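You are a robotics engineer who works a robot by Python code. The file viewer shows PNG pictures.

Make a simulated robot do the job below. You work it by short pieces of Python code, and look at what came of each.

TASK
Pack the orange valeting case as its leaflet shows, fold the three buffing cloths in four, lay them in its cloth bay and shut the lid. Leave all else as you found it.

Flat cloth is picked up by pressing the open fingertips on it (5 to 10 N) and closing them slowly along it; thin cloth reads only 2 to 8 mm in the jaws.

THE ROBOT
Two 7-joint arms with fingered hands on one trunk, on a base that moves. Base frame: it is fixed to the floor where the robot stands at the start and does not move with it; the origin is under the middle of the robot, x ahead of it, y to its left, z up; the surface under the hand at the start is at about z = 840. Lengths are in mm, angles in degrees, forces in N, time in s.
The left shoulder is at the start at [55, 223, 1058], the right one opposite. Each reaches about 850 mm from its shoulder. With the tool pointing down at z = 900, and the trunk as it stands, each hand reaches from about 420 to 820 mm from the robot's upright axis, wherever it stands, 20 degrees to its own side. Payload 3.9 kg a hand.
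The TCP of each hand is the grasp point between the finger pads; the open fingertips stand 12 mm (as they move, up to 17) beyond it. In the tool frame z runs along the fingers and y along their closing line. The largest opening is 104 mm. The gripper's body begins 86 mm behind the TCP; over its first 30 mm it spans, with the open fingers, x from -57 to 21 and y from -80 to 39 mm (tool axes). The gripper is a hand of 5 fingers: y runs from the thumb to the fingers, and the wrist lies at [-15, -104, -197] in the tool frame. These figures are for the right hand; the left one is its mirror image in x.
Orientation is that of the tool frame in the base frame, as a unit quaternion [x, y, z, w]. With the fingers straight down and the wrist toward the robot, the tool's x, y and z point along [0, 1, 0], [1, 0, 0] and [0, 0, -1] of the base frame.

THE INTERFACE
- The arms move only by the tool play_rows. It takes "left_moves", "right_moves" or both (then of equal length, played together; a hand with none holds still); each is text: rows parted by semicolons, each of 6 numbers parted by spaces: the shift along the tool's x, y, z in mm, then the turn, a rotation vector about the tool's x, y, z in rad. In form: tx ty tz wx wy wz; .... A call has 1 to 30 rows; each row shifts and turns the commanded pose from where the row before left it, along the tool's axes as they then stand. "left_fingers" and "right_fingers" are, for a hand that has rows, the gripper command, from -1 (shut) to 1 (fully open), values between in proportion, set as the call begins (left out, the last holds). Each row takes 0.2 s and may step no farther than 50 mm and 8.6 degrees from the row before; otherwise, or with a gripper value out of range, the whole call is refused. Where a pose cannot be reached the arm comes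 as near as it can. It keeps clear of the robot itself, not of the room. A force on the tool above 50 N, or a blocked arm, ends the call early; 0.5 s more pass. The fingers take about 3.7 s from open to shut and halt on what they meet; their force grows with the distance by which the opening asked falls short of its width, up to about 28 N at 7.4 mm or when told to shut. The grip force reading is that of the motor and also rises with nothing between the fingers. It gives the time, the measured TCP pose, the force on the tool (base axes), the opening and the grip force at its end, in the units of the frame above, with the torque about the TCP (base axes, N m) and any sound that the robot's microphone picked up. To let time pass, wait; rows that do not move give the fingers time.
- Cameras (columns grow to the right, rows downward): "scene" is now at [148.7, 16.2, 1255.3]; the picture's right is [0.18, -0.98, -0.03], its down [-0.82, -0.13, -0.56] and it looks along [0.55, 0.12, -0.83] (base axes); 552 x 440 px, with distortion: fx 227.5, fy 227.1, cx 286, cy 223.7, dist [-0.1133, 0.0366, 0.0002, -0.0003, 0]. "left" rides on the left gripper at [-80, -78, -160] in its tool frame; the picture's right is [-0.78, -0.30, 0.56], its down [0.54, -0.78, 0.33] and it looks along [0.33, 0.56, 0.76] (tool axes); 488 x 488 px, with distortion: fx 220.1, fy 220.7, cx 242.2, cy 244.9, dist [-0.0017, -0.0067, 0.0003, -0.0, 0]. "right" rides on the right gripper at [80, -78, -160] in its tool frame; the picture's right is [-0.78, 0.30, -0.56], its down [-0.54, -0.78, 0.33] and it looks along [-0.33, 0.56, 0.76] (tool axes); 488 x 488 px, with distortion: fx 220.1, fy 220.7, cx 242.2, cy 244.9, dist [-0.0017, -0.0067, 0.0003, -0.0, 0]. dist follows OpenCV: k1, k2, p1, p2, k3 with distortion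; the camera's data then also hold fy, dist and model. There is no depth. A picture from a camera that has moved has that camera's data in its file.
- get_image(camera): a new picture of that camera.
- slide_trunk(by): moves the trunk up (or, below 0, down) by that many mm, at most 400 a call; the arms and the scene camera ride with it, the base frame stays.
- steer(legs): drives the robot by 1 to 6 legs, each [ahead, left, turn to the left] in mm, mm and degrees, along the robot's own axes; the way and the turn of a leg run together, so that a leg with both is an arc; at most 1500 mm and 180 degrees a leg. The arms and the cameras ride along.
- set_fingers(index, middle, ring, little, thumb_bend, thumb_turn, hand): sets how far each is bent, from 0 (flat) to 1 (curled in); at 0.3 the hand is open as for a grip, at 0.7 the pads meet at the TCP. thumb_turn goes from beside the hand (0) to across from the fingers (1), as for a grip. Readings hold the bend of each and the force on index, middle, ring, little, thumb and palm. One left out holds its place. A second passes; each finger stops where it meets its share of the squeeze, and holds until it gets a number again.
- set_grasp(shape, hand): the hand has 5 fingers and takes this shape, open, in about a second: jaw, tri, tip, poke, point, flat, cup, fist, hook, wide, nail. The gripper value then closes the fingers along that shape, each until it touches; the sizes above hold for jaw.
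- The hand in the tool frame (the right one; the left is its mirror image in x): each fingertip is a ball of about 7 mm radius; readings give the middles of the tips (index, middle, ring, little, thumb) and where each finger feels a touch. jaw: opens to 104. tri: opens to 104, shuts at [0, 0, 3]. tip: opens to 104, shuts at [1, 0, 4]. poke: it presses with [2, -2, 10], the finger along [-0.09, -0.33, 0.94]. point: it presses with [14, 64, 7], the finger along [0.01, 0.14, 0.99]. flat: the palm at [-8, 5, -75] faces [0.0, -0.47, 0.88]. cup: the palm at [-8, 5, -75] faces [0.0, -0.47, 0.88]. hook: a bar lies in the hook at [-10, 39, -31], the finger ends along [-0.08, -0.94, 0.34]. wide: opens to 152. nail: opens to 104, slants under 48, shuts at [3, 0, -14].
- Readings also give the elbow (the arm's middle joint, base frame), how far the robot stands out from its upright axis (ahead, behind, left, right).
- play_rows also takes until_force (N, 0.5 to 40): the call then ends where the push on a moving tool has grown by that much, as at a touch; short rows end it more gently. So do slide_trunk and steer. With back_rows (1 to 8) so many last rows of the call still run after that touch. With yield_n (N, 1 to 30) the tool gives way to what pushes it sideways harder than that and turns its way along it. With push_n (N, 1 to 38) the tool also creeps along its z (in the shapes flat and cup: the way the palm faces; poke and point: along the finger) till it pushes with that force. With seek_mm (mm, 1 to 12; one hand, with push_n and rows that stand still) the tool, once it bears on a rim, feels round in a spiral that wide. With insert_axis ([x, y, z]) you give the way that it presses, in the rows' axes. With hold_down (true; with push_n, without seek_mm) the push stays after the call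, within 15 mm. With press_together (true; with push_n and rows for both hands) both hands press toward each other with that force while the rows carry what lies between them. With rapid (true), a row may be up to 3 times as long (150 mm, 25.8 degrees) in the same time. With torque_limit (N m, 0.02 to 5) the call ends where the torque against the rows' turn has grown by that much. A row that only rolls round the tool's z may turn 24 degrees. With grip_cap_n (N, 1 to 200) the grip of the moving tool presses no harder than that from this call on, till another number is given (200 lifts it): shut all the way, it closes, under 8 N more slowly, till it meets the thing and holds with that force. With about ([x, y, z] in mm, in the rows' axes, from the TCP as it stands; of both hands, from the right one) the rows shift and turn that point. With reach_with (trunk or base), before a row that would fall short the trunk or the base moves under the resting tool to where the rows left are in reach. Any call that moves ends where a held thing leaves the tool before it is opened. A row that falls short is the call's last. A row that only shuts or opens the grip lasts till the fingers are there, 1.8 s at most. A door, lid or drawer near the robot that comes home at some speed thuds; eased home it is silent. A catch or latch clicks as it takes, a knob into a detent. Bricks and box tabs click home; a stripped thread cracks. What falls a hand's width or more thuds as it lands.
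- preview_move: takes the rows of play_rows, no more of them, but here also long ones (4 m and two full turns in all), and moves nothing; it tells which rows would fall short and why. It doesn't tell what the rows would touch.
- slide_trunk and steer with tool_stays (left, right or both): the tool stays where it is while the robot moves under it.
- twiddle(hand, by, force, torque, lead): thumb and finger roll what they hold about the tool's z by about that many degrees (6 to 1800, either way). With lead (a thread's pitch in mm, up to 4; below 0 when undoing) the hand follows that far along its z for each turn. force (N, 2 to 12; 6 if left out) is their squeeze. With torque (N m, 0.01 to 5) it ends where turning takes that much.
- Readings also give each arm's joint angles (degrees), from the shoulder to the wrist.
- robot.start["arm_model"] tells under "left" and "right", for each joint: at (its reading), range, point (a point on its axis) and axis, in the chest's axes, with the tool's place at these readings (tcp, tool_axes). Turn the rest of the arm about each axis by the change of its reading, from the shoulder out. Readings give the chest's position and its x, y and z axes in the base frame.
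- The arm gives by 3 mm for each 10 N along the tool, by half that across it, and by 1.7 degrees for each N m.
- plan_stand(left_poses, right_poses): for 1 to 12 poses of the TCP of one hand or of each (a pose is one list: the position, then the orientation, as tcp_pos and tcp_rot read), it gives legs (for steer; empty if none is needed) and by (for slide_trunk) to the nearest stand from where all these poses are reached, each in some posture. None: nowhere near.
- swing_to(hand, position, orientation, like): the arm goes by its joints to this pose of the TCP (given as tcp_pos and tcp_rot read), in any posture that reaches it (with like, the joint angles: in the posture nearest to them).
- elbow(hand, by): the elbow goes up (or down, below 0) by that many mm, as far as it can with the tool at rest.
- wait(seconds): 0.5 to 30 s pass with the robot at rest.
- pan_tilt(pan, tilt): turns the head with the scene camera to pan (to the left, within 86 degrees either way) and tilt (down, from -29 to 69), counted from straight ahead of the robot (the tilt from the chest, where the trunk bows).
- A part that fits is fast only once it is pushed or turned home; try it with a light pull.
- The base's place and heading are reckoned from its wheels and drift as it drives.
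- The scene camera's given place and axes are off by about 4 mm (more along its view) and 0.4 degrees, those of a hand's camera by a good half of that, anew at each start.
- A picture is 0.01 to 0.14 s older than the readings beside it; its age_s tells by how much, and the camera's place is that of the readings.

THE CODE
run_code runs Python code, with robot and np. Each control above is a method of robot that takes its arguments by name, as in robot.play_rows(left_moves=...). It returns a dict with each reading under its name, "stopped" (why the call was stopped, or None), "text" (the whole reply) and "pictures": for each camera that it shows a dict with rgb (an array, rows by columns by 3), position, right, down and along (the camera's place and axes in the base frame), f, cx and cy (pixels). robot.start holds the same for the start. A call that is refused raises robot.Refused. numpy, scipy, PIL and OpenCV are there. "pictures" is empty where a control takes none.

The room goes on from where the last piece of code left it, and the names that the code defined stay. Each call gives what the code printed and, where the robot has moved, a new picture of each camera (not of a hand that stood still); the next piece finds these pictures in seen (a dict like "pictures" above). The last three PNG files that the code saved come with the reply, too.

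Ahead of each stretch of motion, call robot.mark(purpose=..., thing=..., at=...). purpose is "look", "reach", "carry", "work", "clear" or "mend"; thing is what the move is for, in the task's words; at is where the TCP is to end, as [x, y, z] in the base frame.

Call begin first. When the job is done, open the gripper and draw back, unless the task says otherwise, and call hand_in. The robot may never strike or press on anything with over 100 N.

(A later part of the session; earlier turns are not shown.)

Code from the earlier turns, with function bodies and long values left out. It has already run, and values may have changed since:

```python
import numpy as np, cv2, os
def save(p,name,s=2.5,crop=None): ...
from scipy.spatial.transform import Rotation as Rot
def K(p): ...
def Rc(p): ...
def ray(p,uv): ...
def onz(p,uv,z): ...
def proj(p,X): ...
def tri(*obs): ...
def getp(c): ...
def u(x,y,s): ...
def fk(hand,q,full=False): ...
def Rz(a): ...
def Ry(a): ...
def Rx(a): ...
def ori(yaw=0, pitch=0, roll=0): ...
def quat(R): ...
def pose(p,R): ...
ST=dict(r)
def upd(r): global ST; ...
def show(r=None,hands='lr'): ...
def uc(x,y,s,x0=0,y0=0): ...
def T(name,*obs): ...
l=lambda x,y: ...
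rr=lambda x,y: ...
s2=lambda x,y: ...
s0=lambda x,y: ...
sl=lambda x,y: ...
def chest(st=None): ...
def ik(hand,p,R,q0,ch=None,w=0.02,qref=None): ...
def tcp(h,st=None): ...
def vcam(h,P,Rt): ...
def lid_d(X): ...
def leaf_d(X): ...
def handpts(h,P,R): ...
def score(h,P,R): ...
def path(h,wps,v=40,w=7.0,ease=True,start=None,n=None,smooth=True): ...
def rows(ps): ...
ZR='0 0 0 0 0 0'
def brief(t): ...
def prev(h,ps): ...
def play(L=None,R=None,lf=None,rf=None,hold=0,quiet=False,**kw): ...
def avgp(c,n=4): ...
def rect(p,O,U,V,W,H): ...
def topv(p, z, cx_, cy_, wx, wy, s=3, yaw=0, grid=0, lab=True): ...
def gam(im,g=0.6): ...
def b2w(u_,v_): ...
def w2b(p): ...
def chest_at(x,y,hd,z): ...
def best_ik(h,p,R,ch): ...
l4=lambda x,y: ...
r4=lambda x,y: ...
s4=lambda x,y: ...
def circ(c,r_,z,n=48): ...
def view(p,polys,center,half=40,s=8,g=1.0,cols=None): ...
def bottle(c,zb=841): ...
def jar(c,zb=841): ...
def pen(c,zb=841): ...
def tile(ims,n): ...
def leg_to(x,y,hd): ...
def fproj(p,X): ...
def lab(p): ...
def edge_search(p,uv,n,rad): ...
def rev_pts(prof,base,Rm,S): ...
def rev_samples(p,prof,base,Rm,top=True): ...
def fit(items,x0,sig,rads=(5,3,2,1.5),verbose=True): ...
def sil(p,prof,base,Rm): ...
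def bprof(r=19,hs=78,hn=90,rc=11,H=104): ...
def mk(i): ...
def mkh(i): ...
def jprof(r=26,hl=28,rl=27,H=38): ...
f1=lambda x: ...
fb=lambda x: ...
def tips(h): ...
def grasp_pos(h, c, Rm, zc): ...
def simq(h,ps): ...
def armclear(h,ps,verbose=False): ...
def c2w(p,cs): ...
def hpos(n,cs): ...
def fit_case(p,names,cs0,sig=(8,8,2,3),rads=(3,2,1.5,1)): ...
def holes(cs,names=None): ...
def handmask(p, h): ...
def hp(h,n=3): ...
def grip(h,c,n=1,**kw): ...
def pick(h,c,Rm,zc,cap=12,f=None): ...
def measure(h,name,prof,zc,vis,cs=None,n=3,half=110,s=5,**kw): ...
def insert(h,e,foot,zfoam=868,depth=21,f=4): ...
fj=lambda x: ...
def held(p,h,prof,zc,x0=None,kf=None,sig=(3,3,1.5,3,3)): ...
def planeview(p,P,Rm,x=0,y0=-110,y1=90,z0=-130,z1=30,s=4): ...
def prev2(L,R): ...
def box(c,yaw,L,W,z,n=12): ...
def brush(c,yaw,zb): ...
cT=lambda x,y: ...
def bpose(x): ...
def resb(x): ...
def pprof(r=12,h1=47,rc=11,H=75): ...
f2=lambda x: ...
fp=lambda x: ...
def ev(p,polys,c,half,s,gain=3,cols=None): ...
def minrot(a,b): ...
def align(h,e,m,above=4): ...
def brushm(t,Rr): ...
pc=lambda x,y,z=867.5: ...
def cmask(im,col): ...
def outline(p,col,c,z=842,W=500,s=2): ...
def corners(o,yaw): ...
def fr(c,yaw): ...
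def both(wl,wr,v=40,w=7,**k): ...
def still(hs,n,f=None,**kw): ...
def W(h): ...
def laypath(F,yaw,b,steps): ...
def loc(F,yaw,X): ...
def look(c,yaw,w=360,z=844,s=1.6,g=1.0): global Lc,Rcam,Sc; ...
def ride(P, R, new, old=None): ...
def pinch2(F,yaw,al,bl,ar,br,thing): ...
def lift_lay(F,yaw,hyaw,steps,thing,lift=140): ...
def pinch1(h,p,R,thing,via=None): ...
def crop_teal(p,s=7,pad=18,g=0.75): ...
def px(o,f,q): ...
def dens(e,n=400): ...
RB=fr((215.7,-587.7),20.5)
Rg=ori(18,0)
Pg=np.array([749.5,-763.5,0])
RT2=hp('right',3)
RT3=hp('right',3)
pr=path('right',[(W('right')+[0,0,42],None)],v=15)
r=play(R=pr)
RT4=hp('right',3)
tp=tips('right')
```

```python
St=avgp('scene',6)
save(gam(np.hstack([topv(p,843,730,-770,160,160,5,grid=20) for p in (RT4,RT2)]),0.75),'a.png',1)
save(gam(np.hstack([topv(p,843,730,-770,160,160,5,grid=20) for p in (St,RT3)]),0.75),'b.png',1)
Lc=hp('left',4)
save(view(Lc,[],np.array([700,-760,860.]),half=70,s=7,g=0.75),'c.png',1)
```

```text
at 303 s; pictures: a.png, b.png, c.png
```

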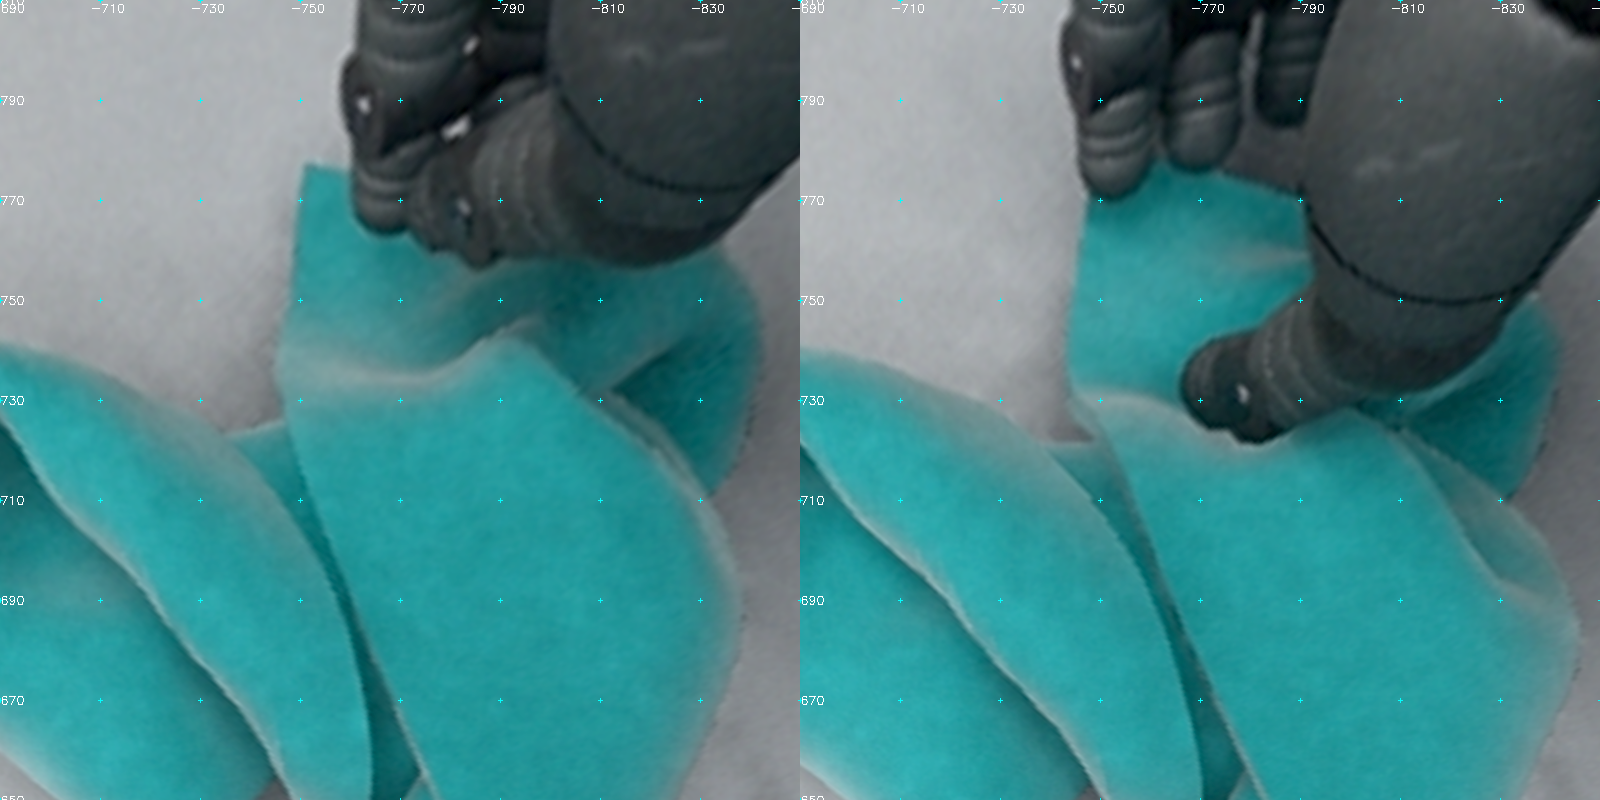

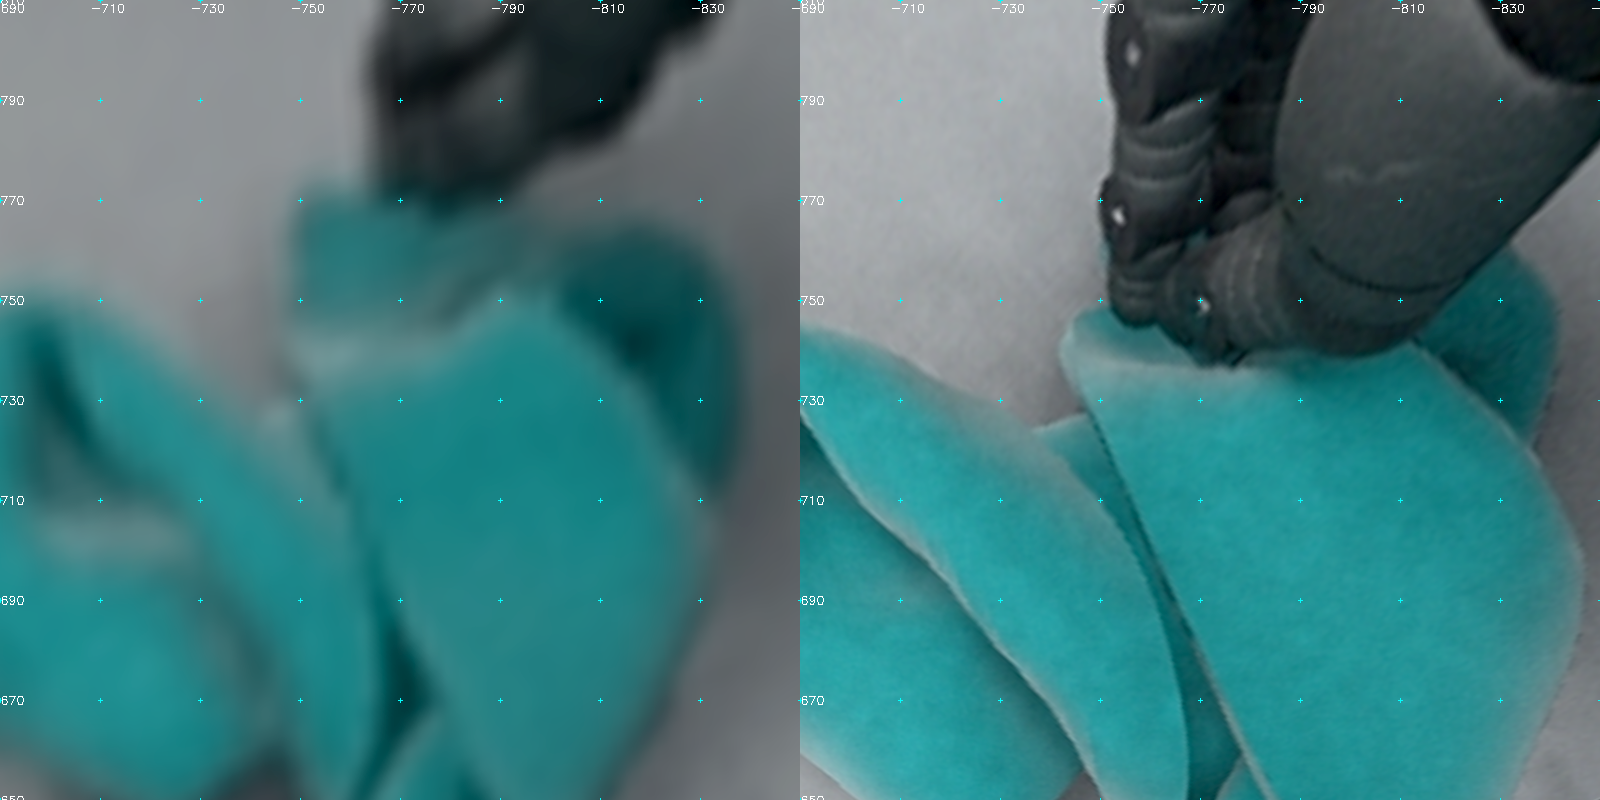

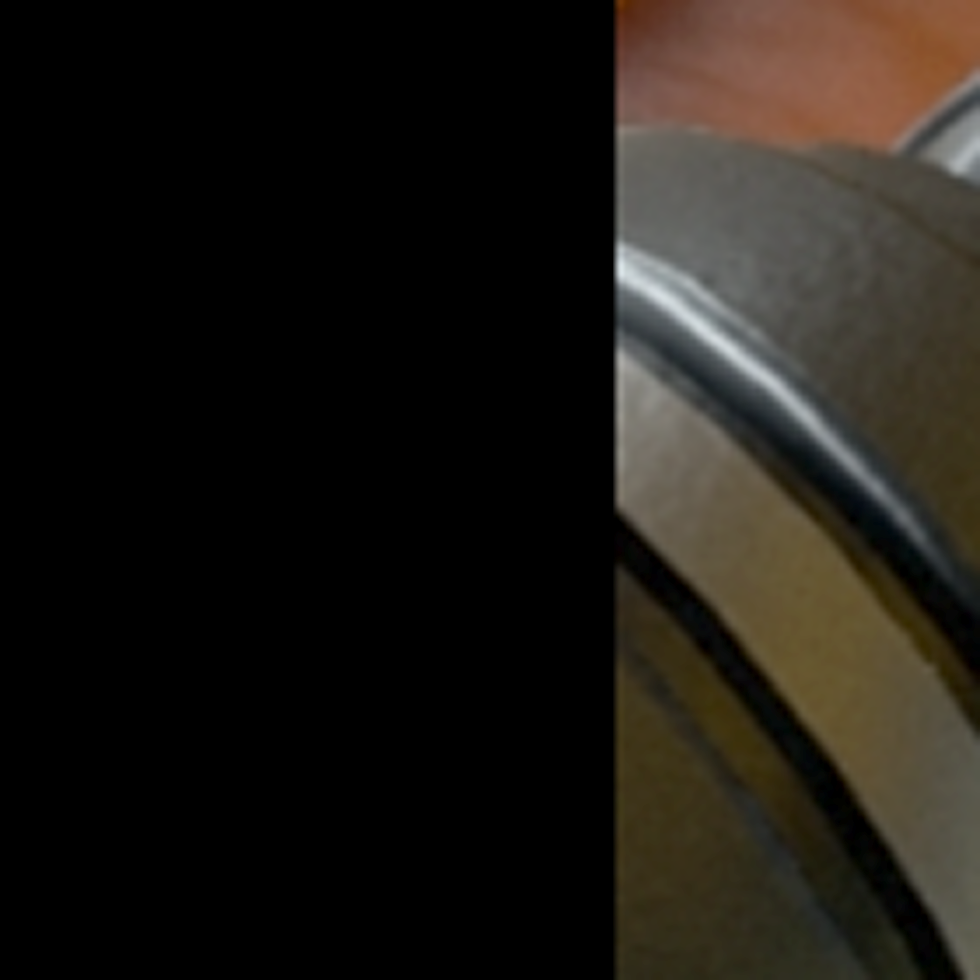

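```python
save(gam(np.hstack([topv(p,850,680,-740,260,260,3.2,grid=20) for p in (St,RT4)]),0.75),'a.png',1)
save(gam(RT4['rgb'],0.75),'b.png',3.2,crop=(0,190,330,488))
save(crop_teal(St,s=12),'c.png',1)
```

```text
crop origin 341 214 size (99, 126, 3) cam [ 282. -560. 1440.]
at 303 s; pictures: a.png, b.png, c.png
```

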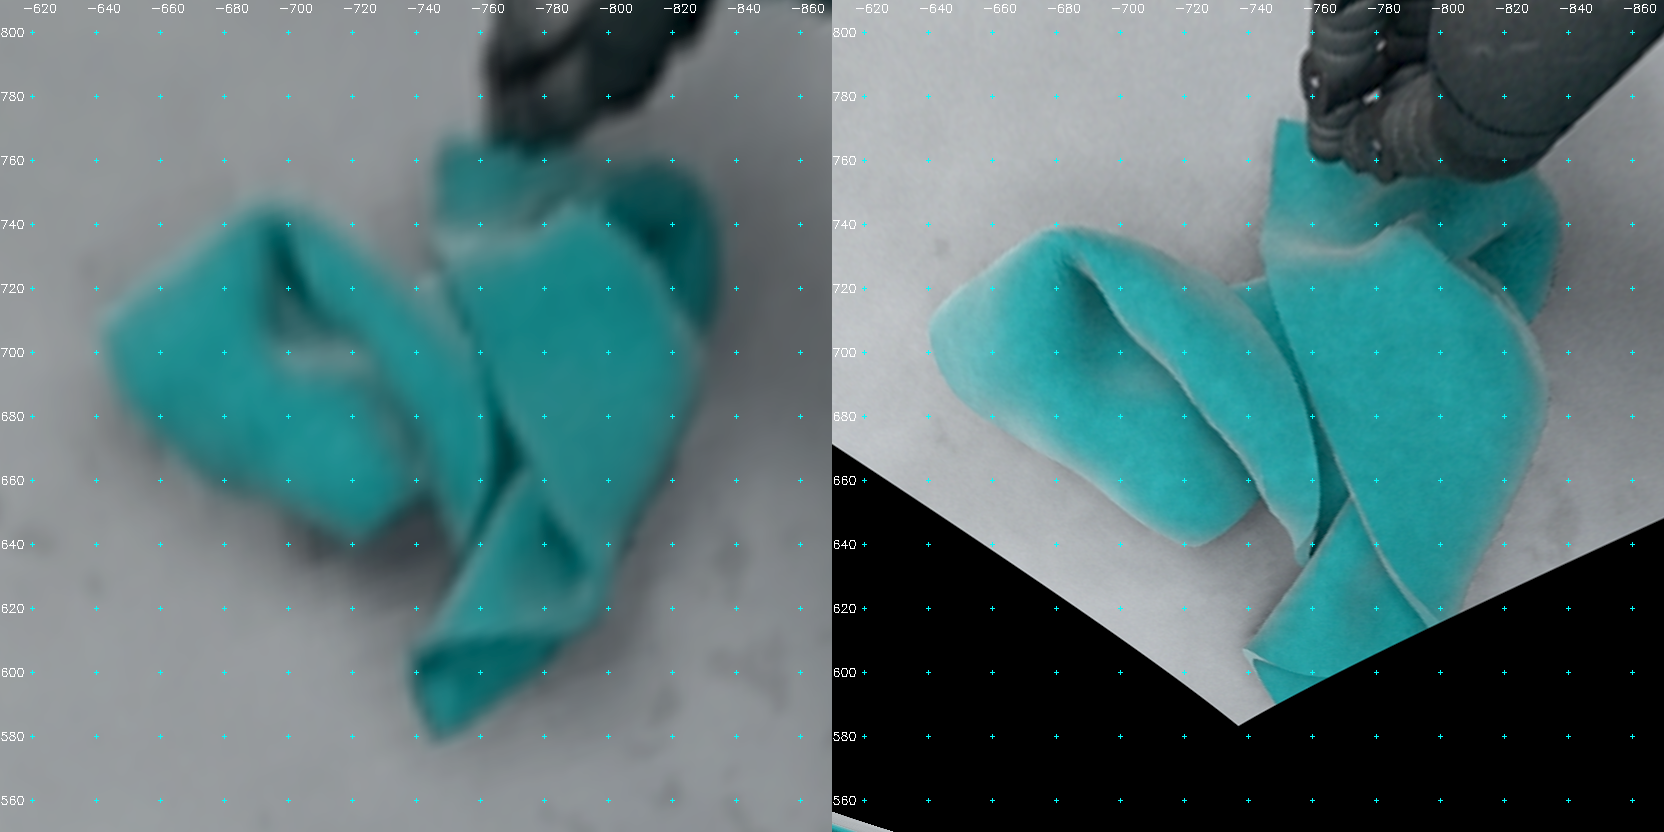

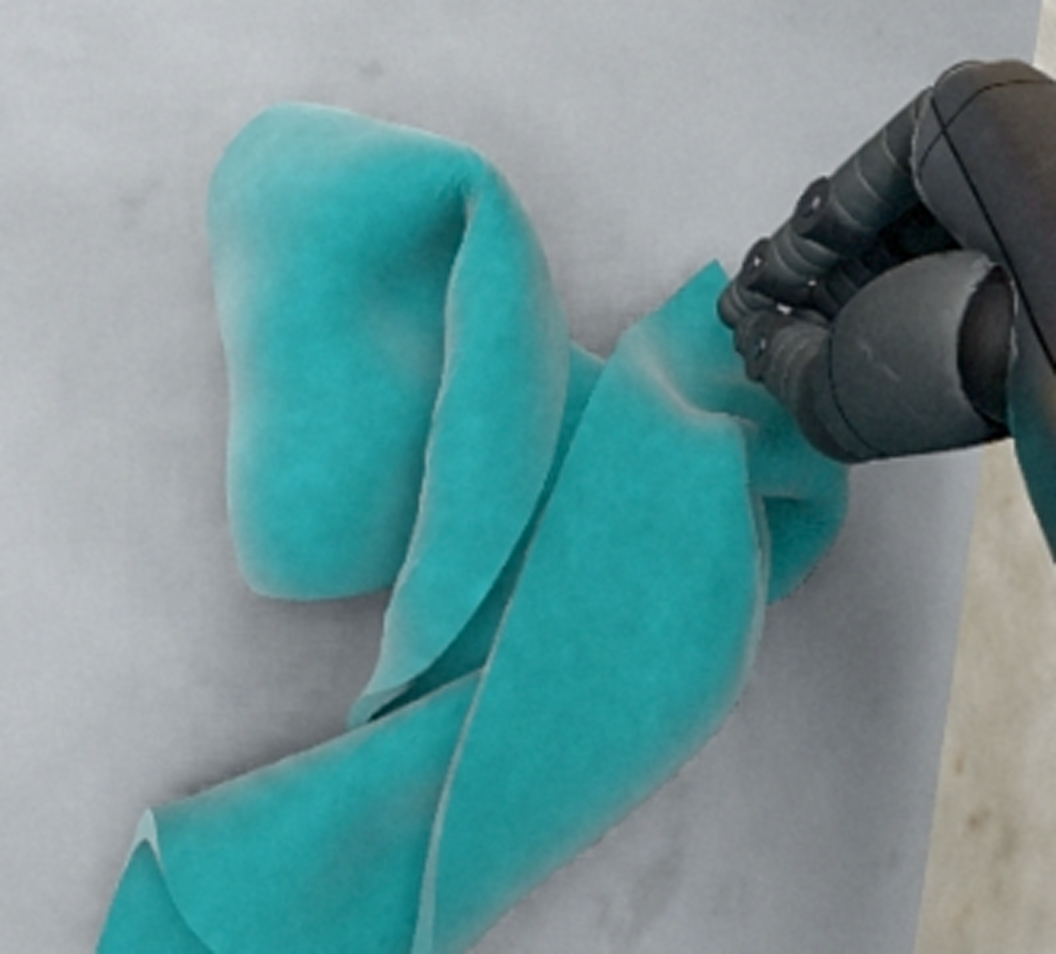

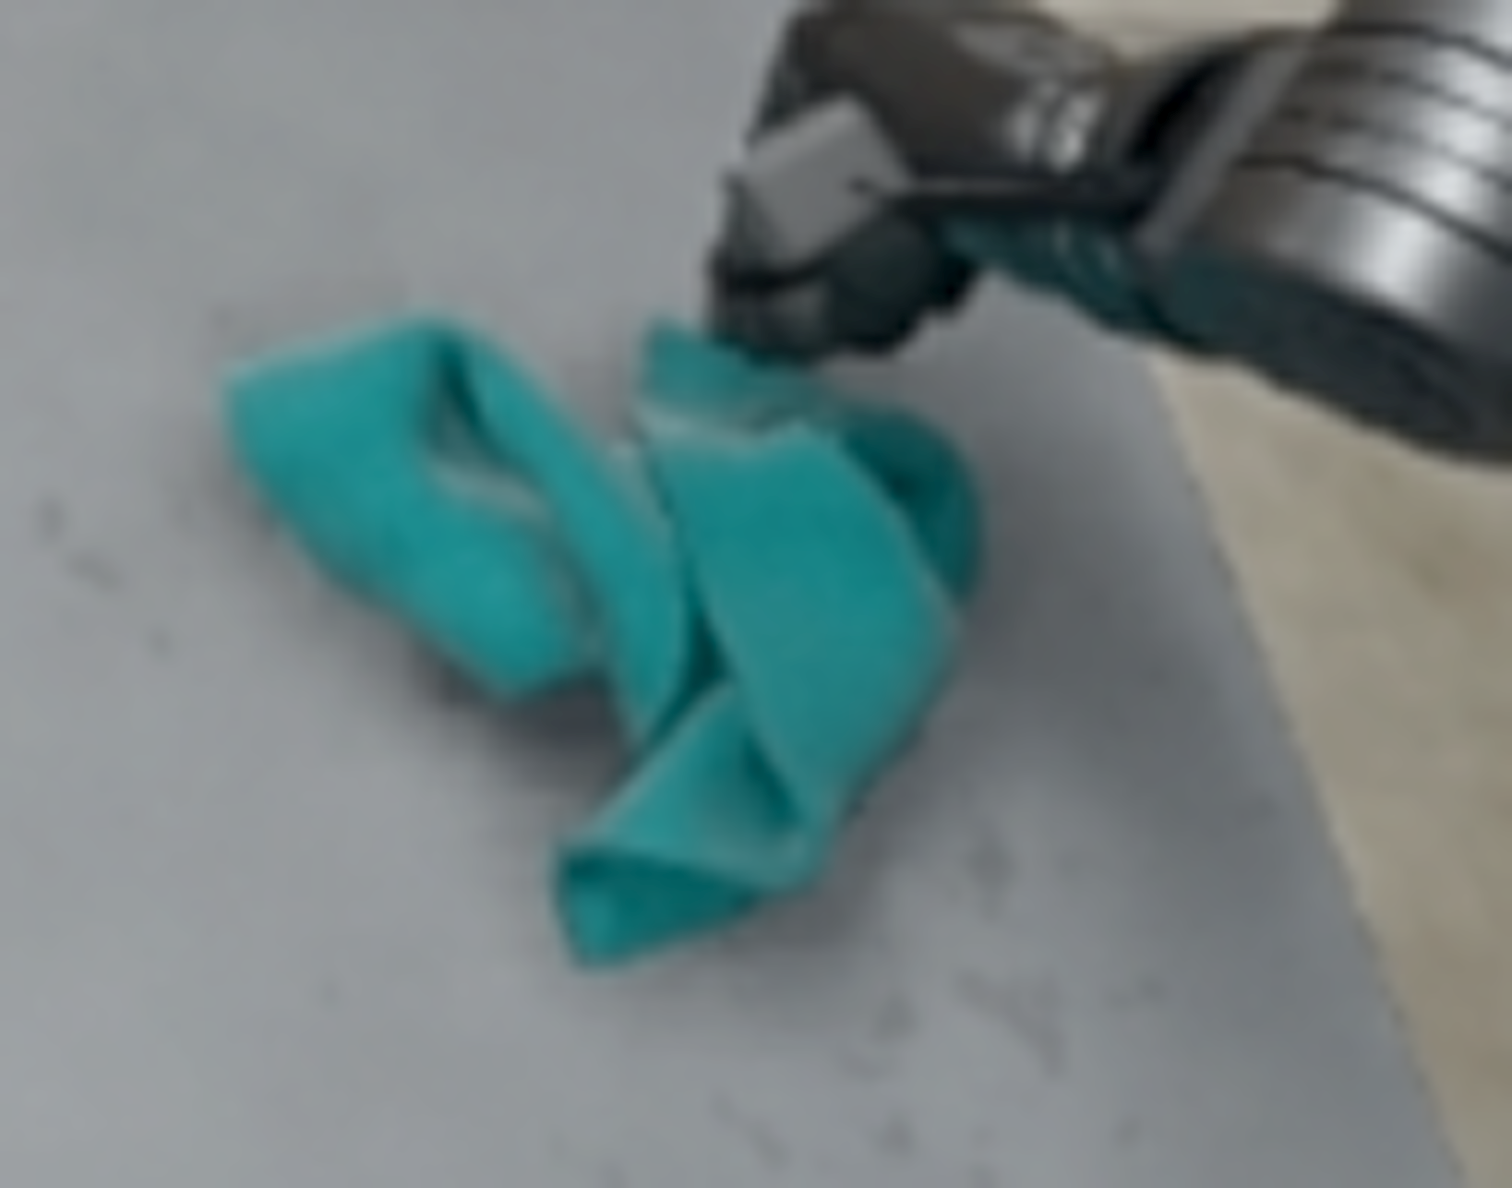

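```python
Rg=ori(3,-10); Pg=np.array([747.5,-764.,0])
robot.mark(purpose='mend',thing='teal buffing cloth',at=(Pg+[0,0,858]).round().tolist())
pr=path('right',[(Pg+[4,0,902],ori(9,-6)),(Pg+[2,0,900],Rg)],v=10,w=6)
pr2=path('right',[(Pg+[0,0,863],Rg)],v=12,start=pr[-1])
print(prev('right',pr+pr2[1:]).split('\n')[0],len(pr))
r=play(R=pr,rf=-0.17,hold=2)
pr2=path('right',[(Pg+[0,0,863],Rg)],v=12)
r=play(R=pr2)
RT5=hp('right',3); tp=tips('right'); print(tp.round(1))
save(view(RT5,[tp],np.array([740,-765,860.]),half=110,s=4.5,g=0.75,cols=[(255,0,0),(255,255,0)]),'a.png',1)
save(gam(topv(RT5,843,740,-760,160,160,5,grid=20),0.8),'b.png',1)
```

```text
every row is in reach 7
stopped None clock 305.1 base [215.7, -587.7, 20.5] chest [191.4, -593.6, 1237.6] trunk [-352.0, 40.0]
right [749.6, -764.3, 899.9] [0.686, 0.723, -0.063, -0.058] F [0.1, 0.1, 0.2] gap 42.8 grip 0.0 ff [0.0, 0.0, 0.1, 0.0, 0.0, 0.1] q [50.0, 68.8, -64.5, 110.0, 48.4, -69.0, 62.4] el [512.0, -1030.0, 1157.0]
  > left_mean force: [-0.81, 0.68, 0.22]
  > right_mean force: [0.11, 0.25, 0.09]
  > right joints allow a turn about the tool's z of: [130.0, -200.0]
stopped None clock 306.8 base [215.7, -587.7, 20.5] chest [191.2, -593.5, 1237.6] trunk [-352.0, 40.0]
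right [747.3, -763.4, 863.3] [0.685, 0.724, -0.062, -0.062] F [-0.1, 0.4, 1.7] gap 43.2 grip 0.1 ff [0.1, 0.0, 0.1, 0.0, 0.1, 0.1] q [46.2, 67.2, -65.8, 107.2, 45.0, -64.5, 63.8] el [511.0, -1026.0, 1144.0]
  > right joints allow a turn about the tool's z of: [130.0, -200.0]
[[ 775.3 -755.4  853.6]
 [ 776.1 -772.8  854.2]
 [ 776.9 -789.4  858.1]
 [ 781.7 -804.2  869.6]
 [ 717.4 -765.3  866.2]]
at 307 s; pictures: scene, right, a.png, b.png
```

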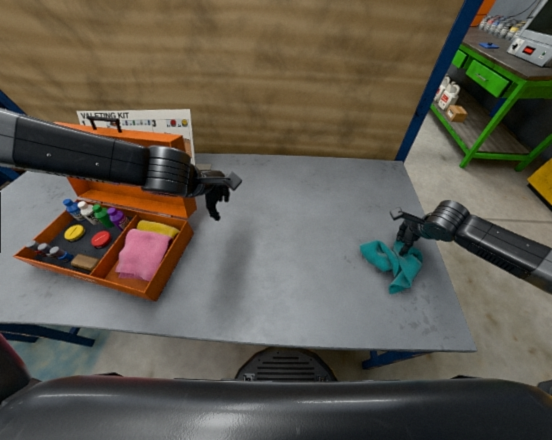

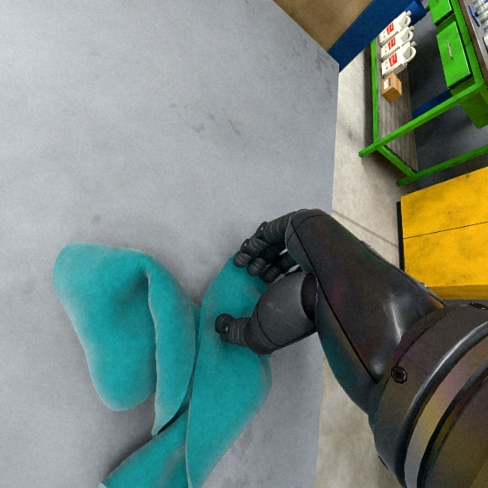

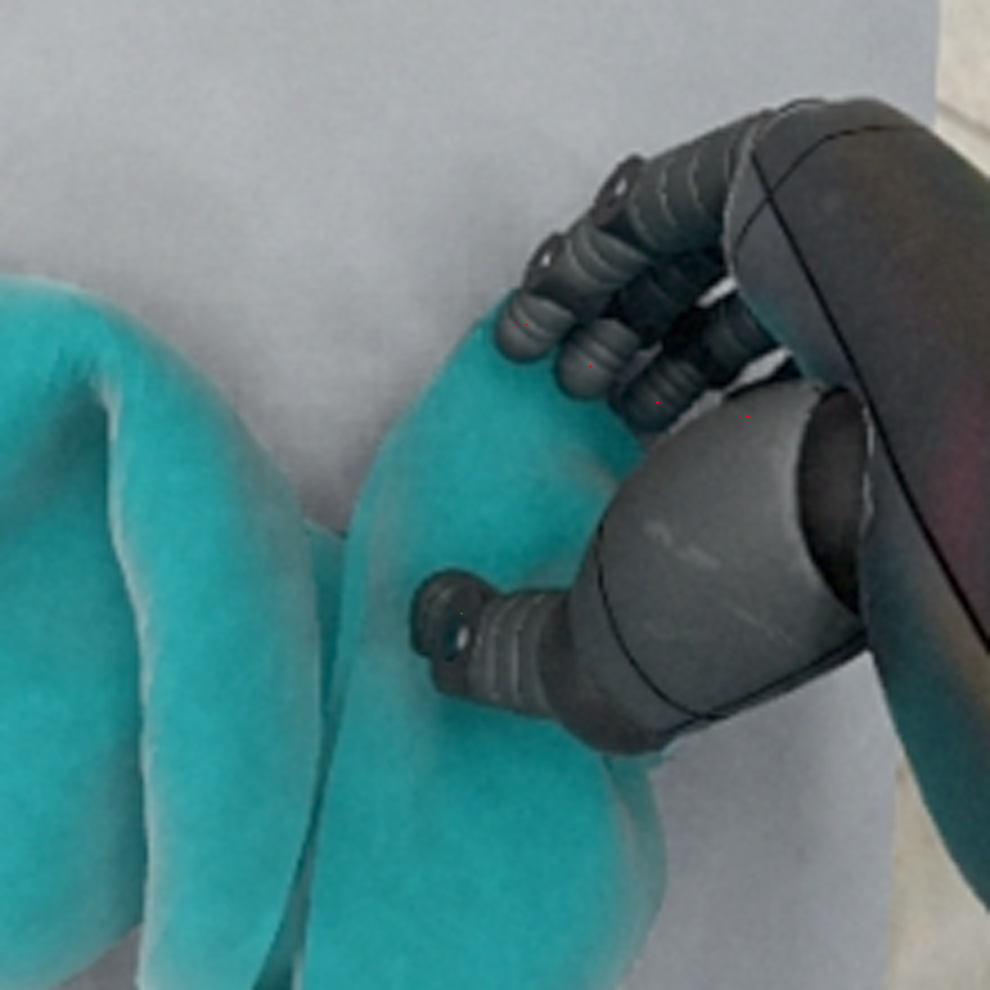

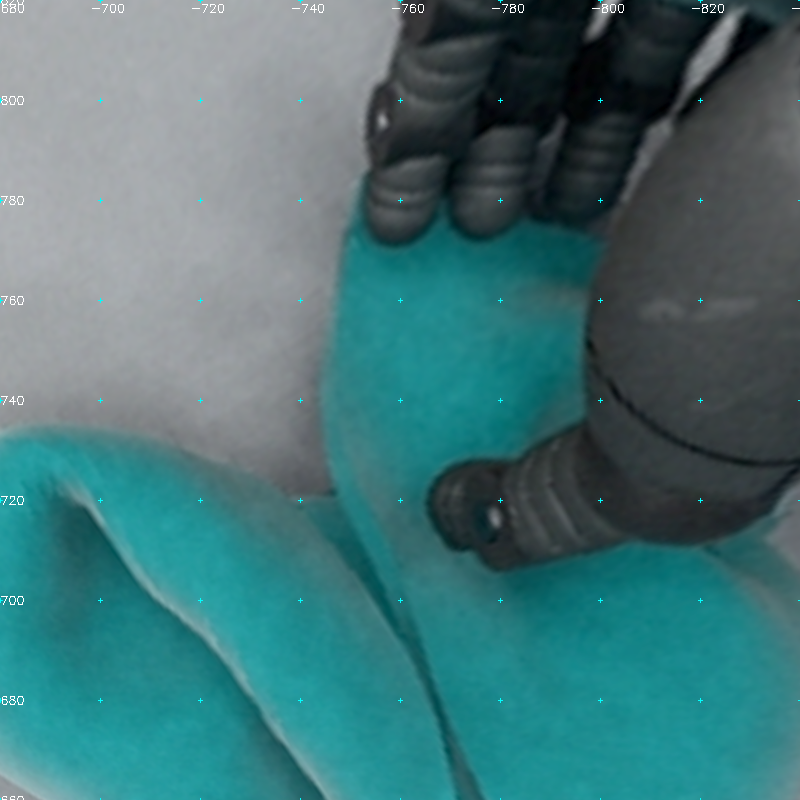

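```python
robot.mark(purpose='work',thing='teal buffing cloth',at=(Pg+[0,0,855]).round().tolist())
still(['right'],5,push_n=7)
P0,R0=tcp('right'); d=Rot.from_matrix(ori(3,-10).T@ori(3,-9)).as_rotvec()
rw=';'.join(['0 0 0 %.5f %.5f %.5f'%tuple(d)]*7+[ZR]*4)
r=upd(robot.play_rows(right_moves=rw,right_fingers=-1,push_n=7,grip_cap_n=20)); show(r,'r'); print(r['right_fingertips'])
RT6=hp('right',3); tp=tips('right'); print(tp.round(1))
save(view(RT6,[tp],np.array([740,-765,860.]),half=110,s=4.5,g=0.75,cols=[(255,0,0),(255,255,0)]),'a.png',1)
```

```text
right [747.1, -763.2, 859.7] gap 41.8 grip 0.1 ff [0.0, 0.1, 0.1, 0.1, 0.0, 0.0] F [0.1, 0.9, 5.7] tips [6.4, 27.3, 4.1] [-11.0, 29.4, 4.0] [-0.2, -30.0, 2.4]
t 308.0  []
stopped None clock 310.7 base [215.7, -587.7, 20.5] chest [190.7, -593.3, 1237.6] trunk [-352.0, 40.0]
right [746.2, -763.7, 858.8] [0.687, 0.726, -0.018, -0.019] F [0.7, 0.4, 4.0] gap 0.5 grip 20.0 ff [0.0, 0.0, 0.0, 0.1, 0.0, 0.0] q [42.3, 68.6, -66.0, 111.3, 33.6, -61.6, 71.6] el [501.0, -1034.0, 1142.0]
  > left_mean force: [-0.69, 0.66, 0.16]
  > right_mean force: [-0.36, 0.52, 5.72]
  > right joints allow a turn about the tool's z of: [120.0, -210.0]
[[5.6, -1.8, 3.7], [-7.5, 1.1, 4.1], [-26.1, 0.5, 0.4], [-42.3, 2.2, -11.9], [0.2, -17.0, 1.9]]
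[[ 743.9 -758.2  855.2]
 [ 747.5 -771.1  854.6]
 [ 748.1 -789.7  858.3]
 [ 751.3 -805.8  870.4]
 [ 729.1 -764.4  857.8]]
at 311 s; pictures: scene, right, a.png
```

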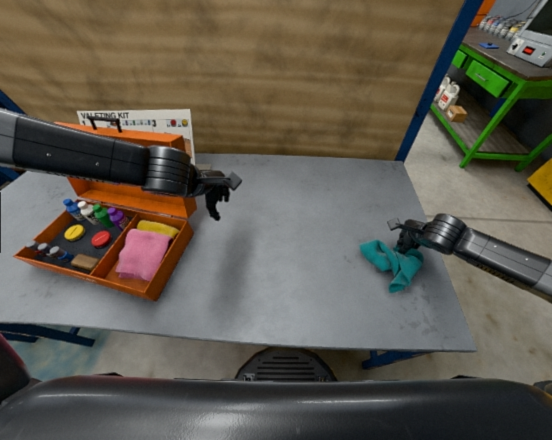

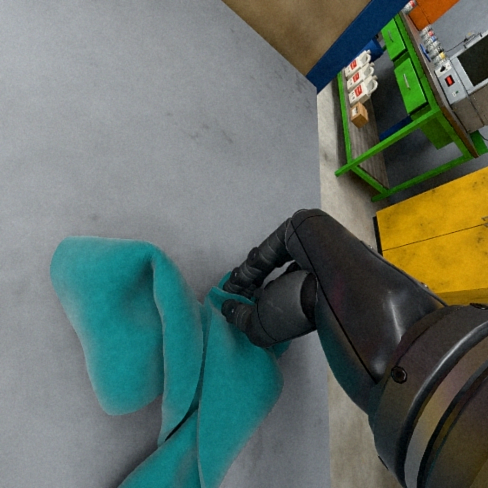

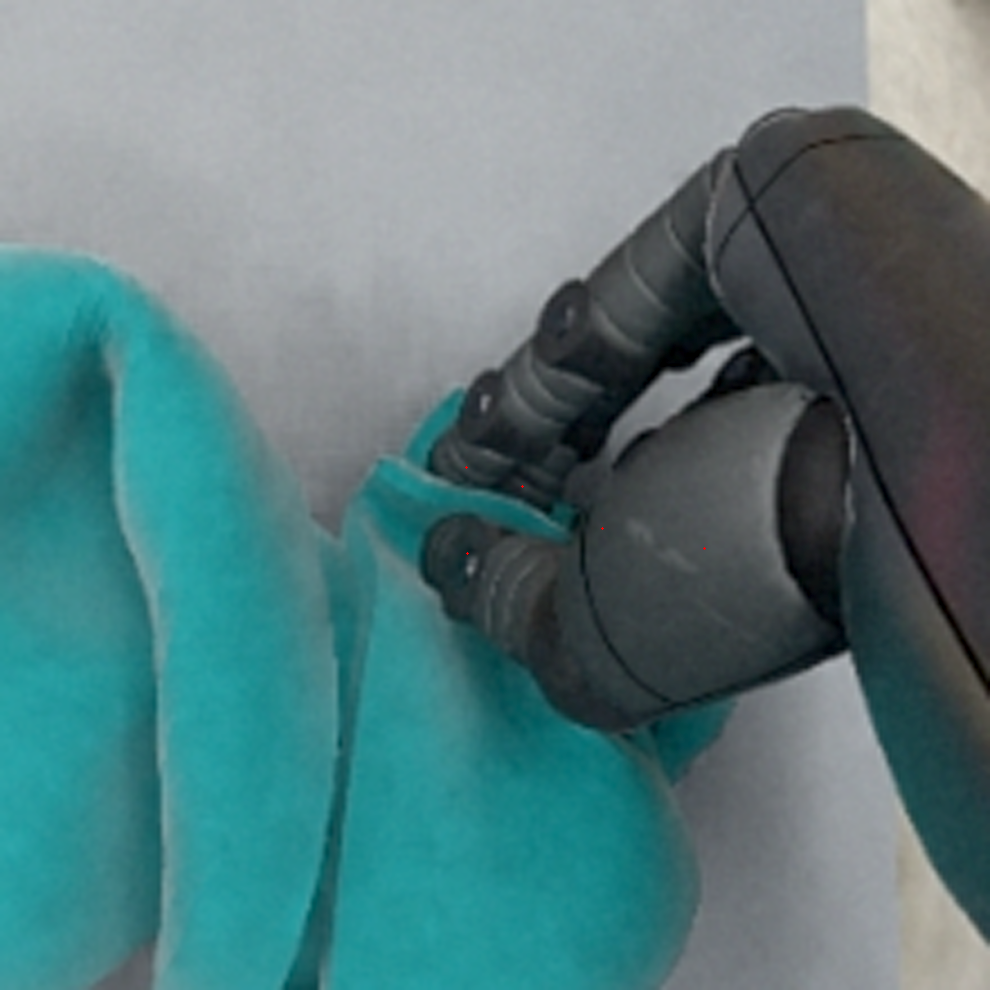

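```python
P0=W('right')
PH=RB(520,-60,1235); RH=ori(25,25,0)
pr=path('right',[(P0+[0,0,25],None),(P0+[-15,5,130],ori(10,4)),(P0+[-35,45,270],ori(18,15)),(PH,RH)],v=24,w=5)
print(len(pr),PH,prev('right',pr).split('\n')[0])
robot.mark(purpose='carry',thing='teal buffing cloth',at=PH.round().tolist())
r=play(R=pr,hold=3); print(r['right_fingertips'])
St=avgp('scene',4); RT7=hp('right',3); LT7=hp('left',3)
save(gam(St['rgb'],0.8),'a.png',4,crop=(180,60,440,340))
save(gam(np.hstack([RT7['rgb'],LT7['rgb']]),0.8),'b.png',1.7)
```

```text
27 [ 723.78198128 -461.7924931  1235.        ] every row is in reach
stopped None clock 317.5 base [215.7, -587.7, 20.5] chest [191.6, -591.9, 1237.5] trunk [-352.0, 40.0]
right [724.2, -461.8, 1232.3] [0.526, 0.823, 0.18, 0.116] F [-0.3, 0.1, 0.1] gap 0.0 grip 19.9 ff [0.1, 0.0, 0.0, 0.0, 0.0, 0.1] q [86.2, 27.4, -59.5, 114.1, 36.7, -97.6, 62.6] el [633.0, -810.0, 1226.0]
  > left_mean force: [-0.86, 0.51, 0.1]
  > right_mean force: [-0.25, 0.09, -0.07]
  > right joints allow a turn about the tool's z of: [110.0, -220.0]
[[6.1, 1.9, 3.3], [-13.4, 0.1, 4.6], [-26.1, 0.5, 0.4], [-42.3, 2.2, -11.9], [0.3, -15.0, 2.6]]
at 320 s; pictures: scene, right, a.png, b.png
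```

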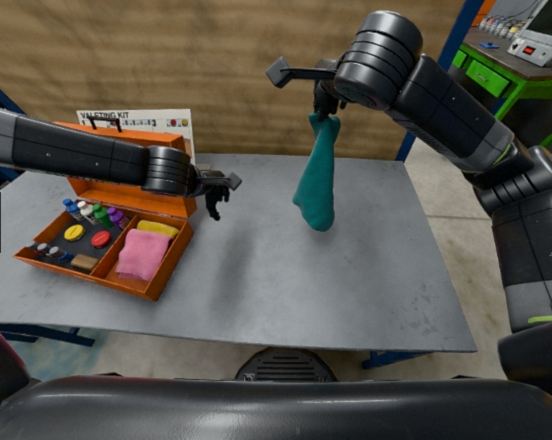

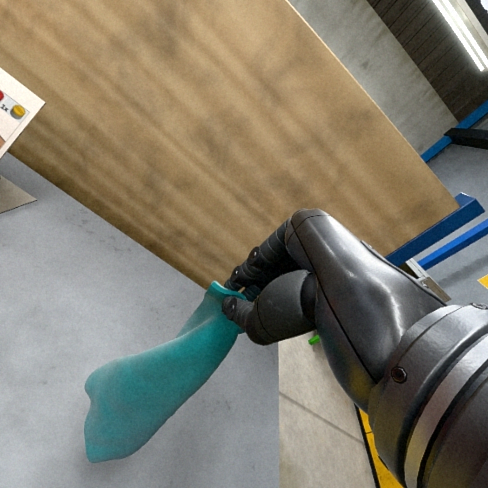

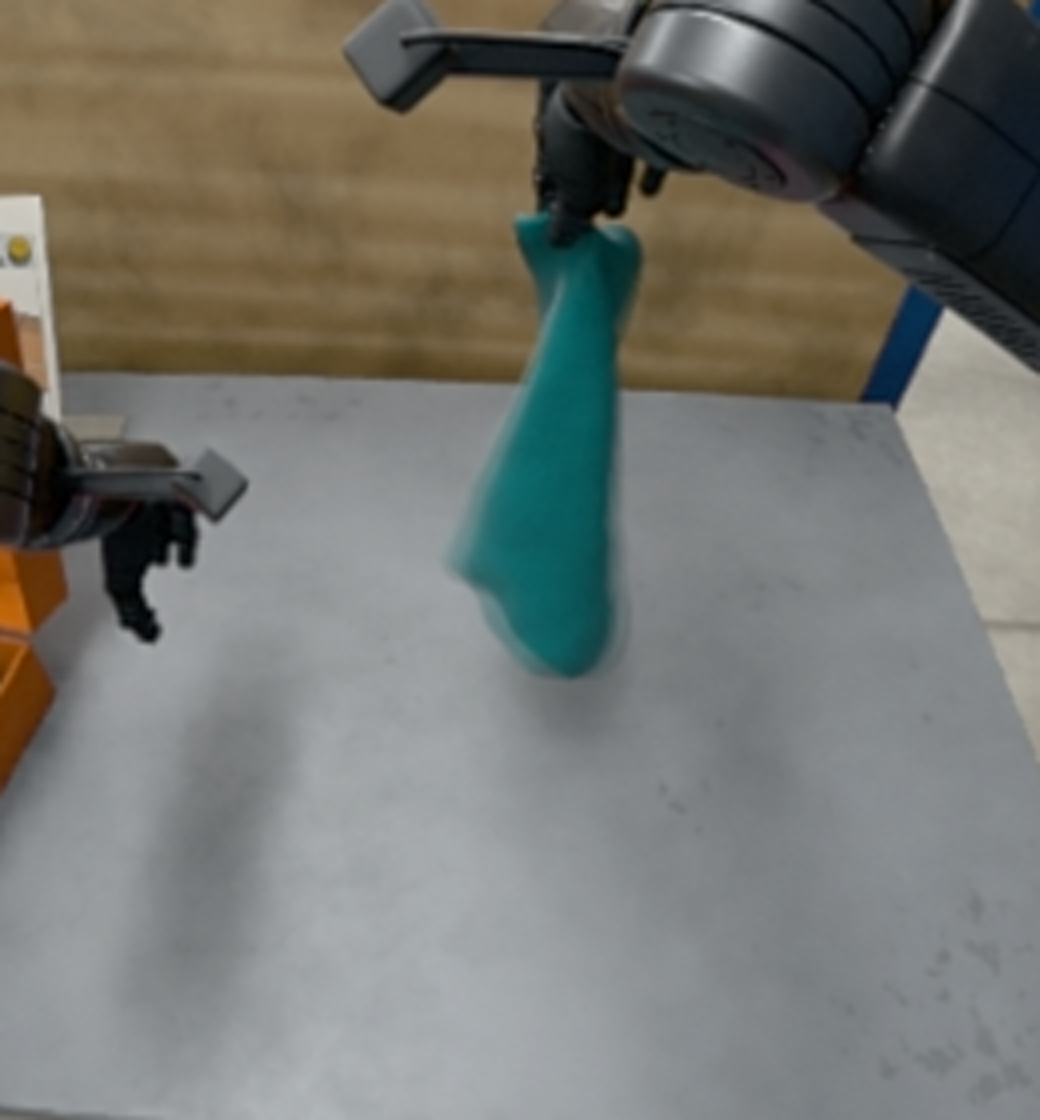

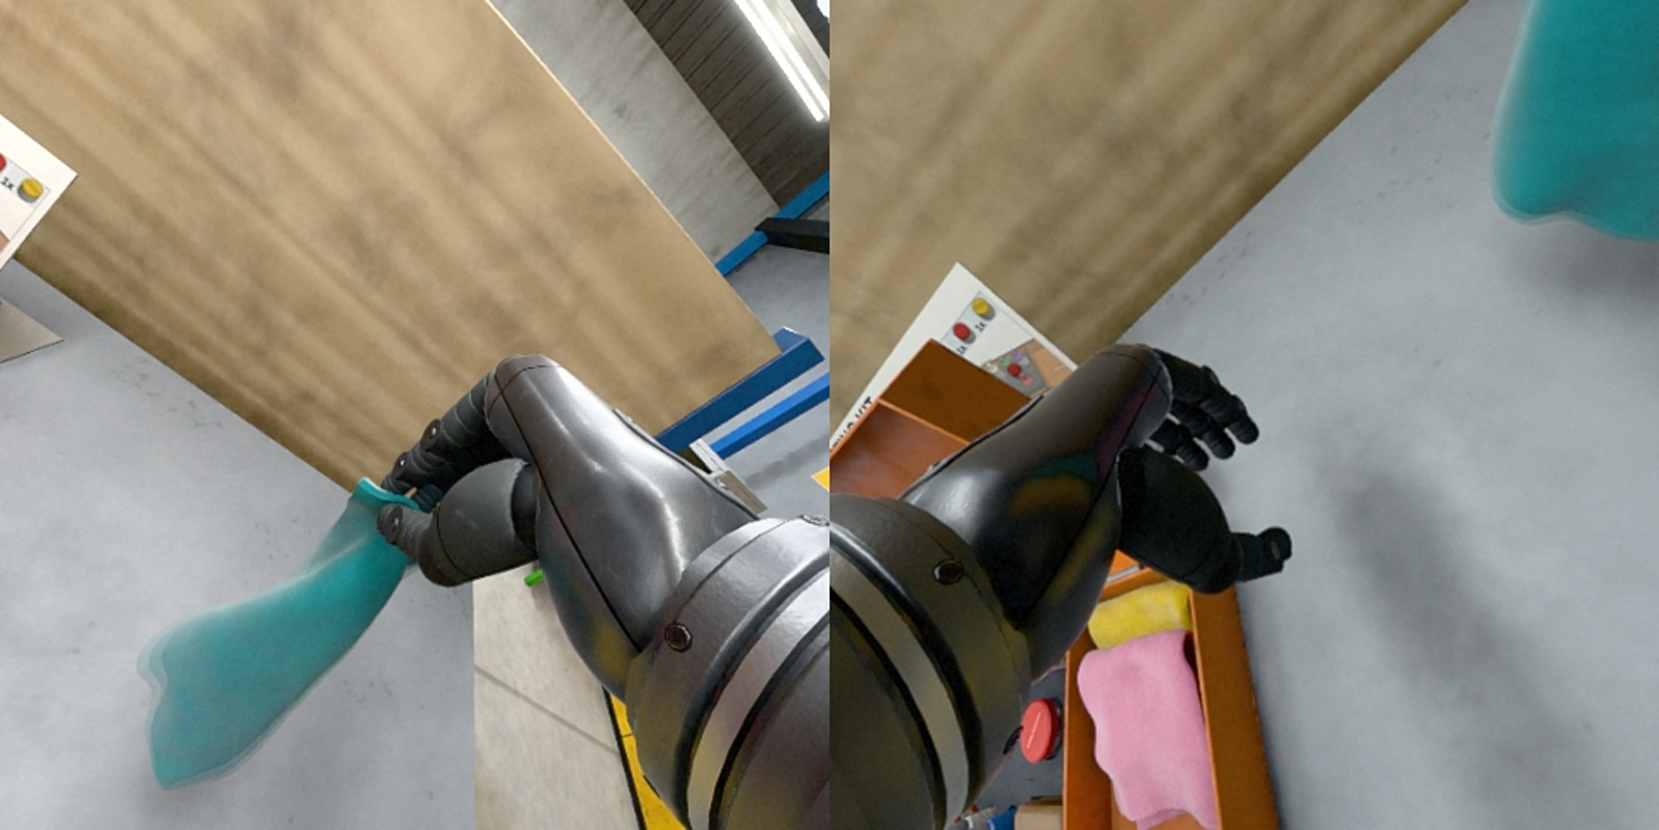

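```python
St=avgp('scene',1); RT7=hp('right',1); LT7=hp('left',1)
save(gam(St['rgb'],0.7),'a.png',6,crop=(260,90,380,250))
save(gam(RT7['rgb'],0.7),'b.png',4.5,crop=(50,250,290,488))
save(gam(LT7['rgb'],0.7),'c.png',4.5,crop=(330,0,488,200))
print(ST['clock'])
```

```text
317.5
at 322 s; pictures: a.png, b.png, c.png
```

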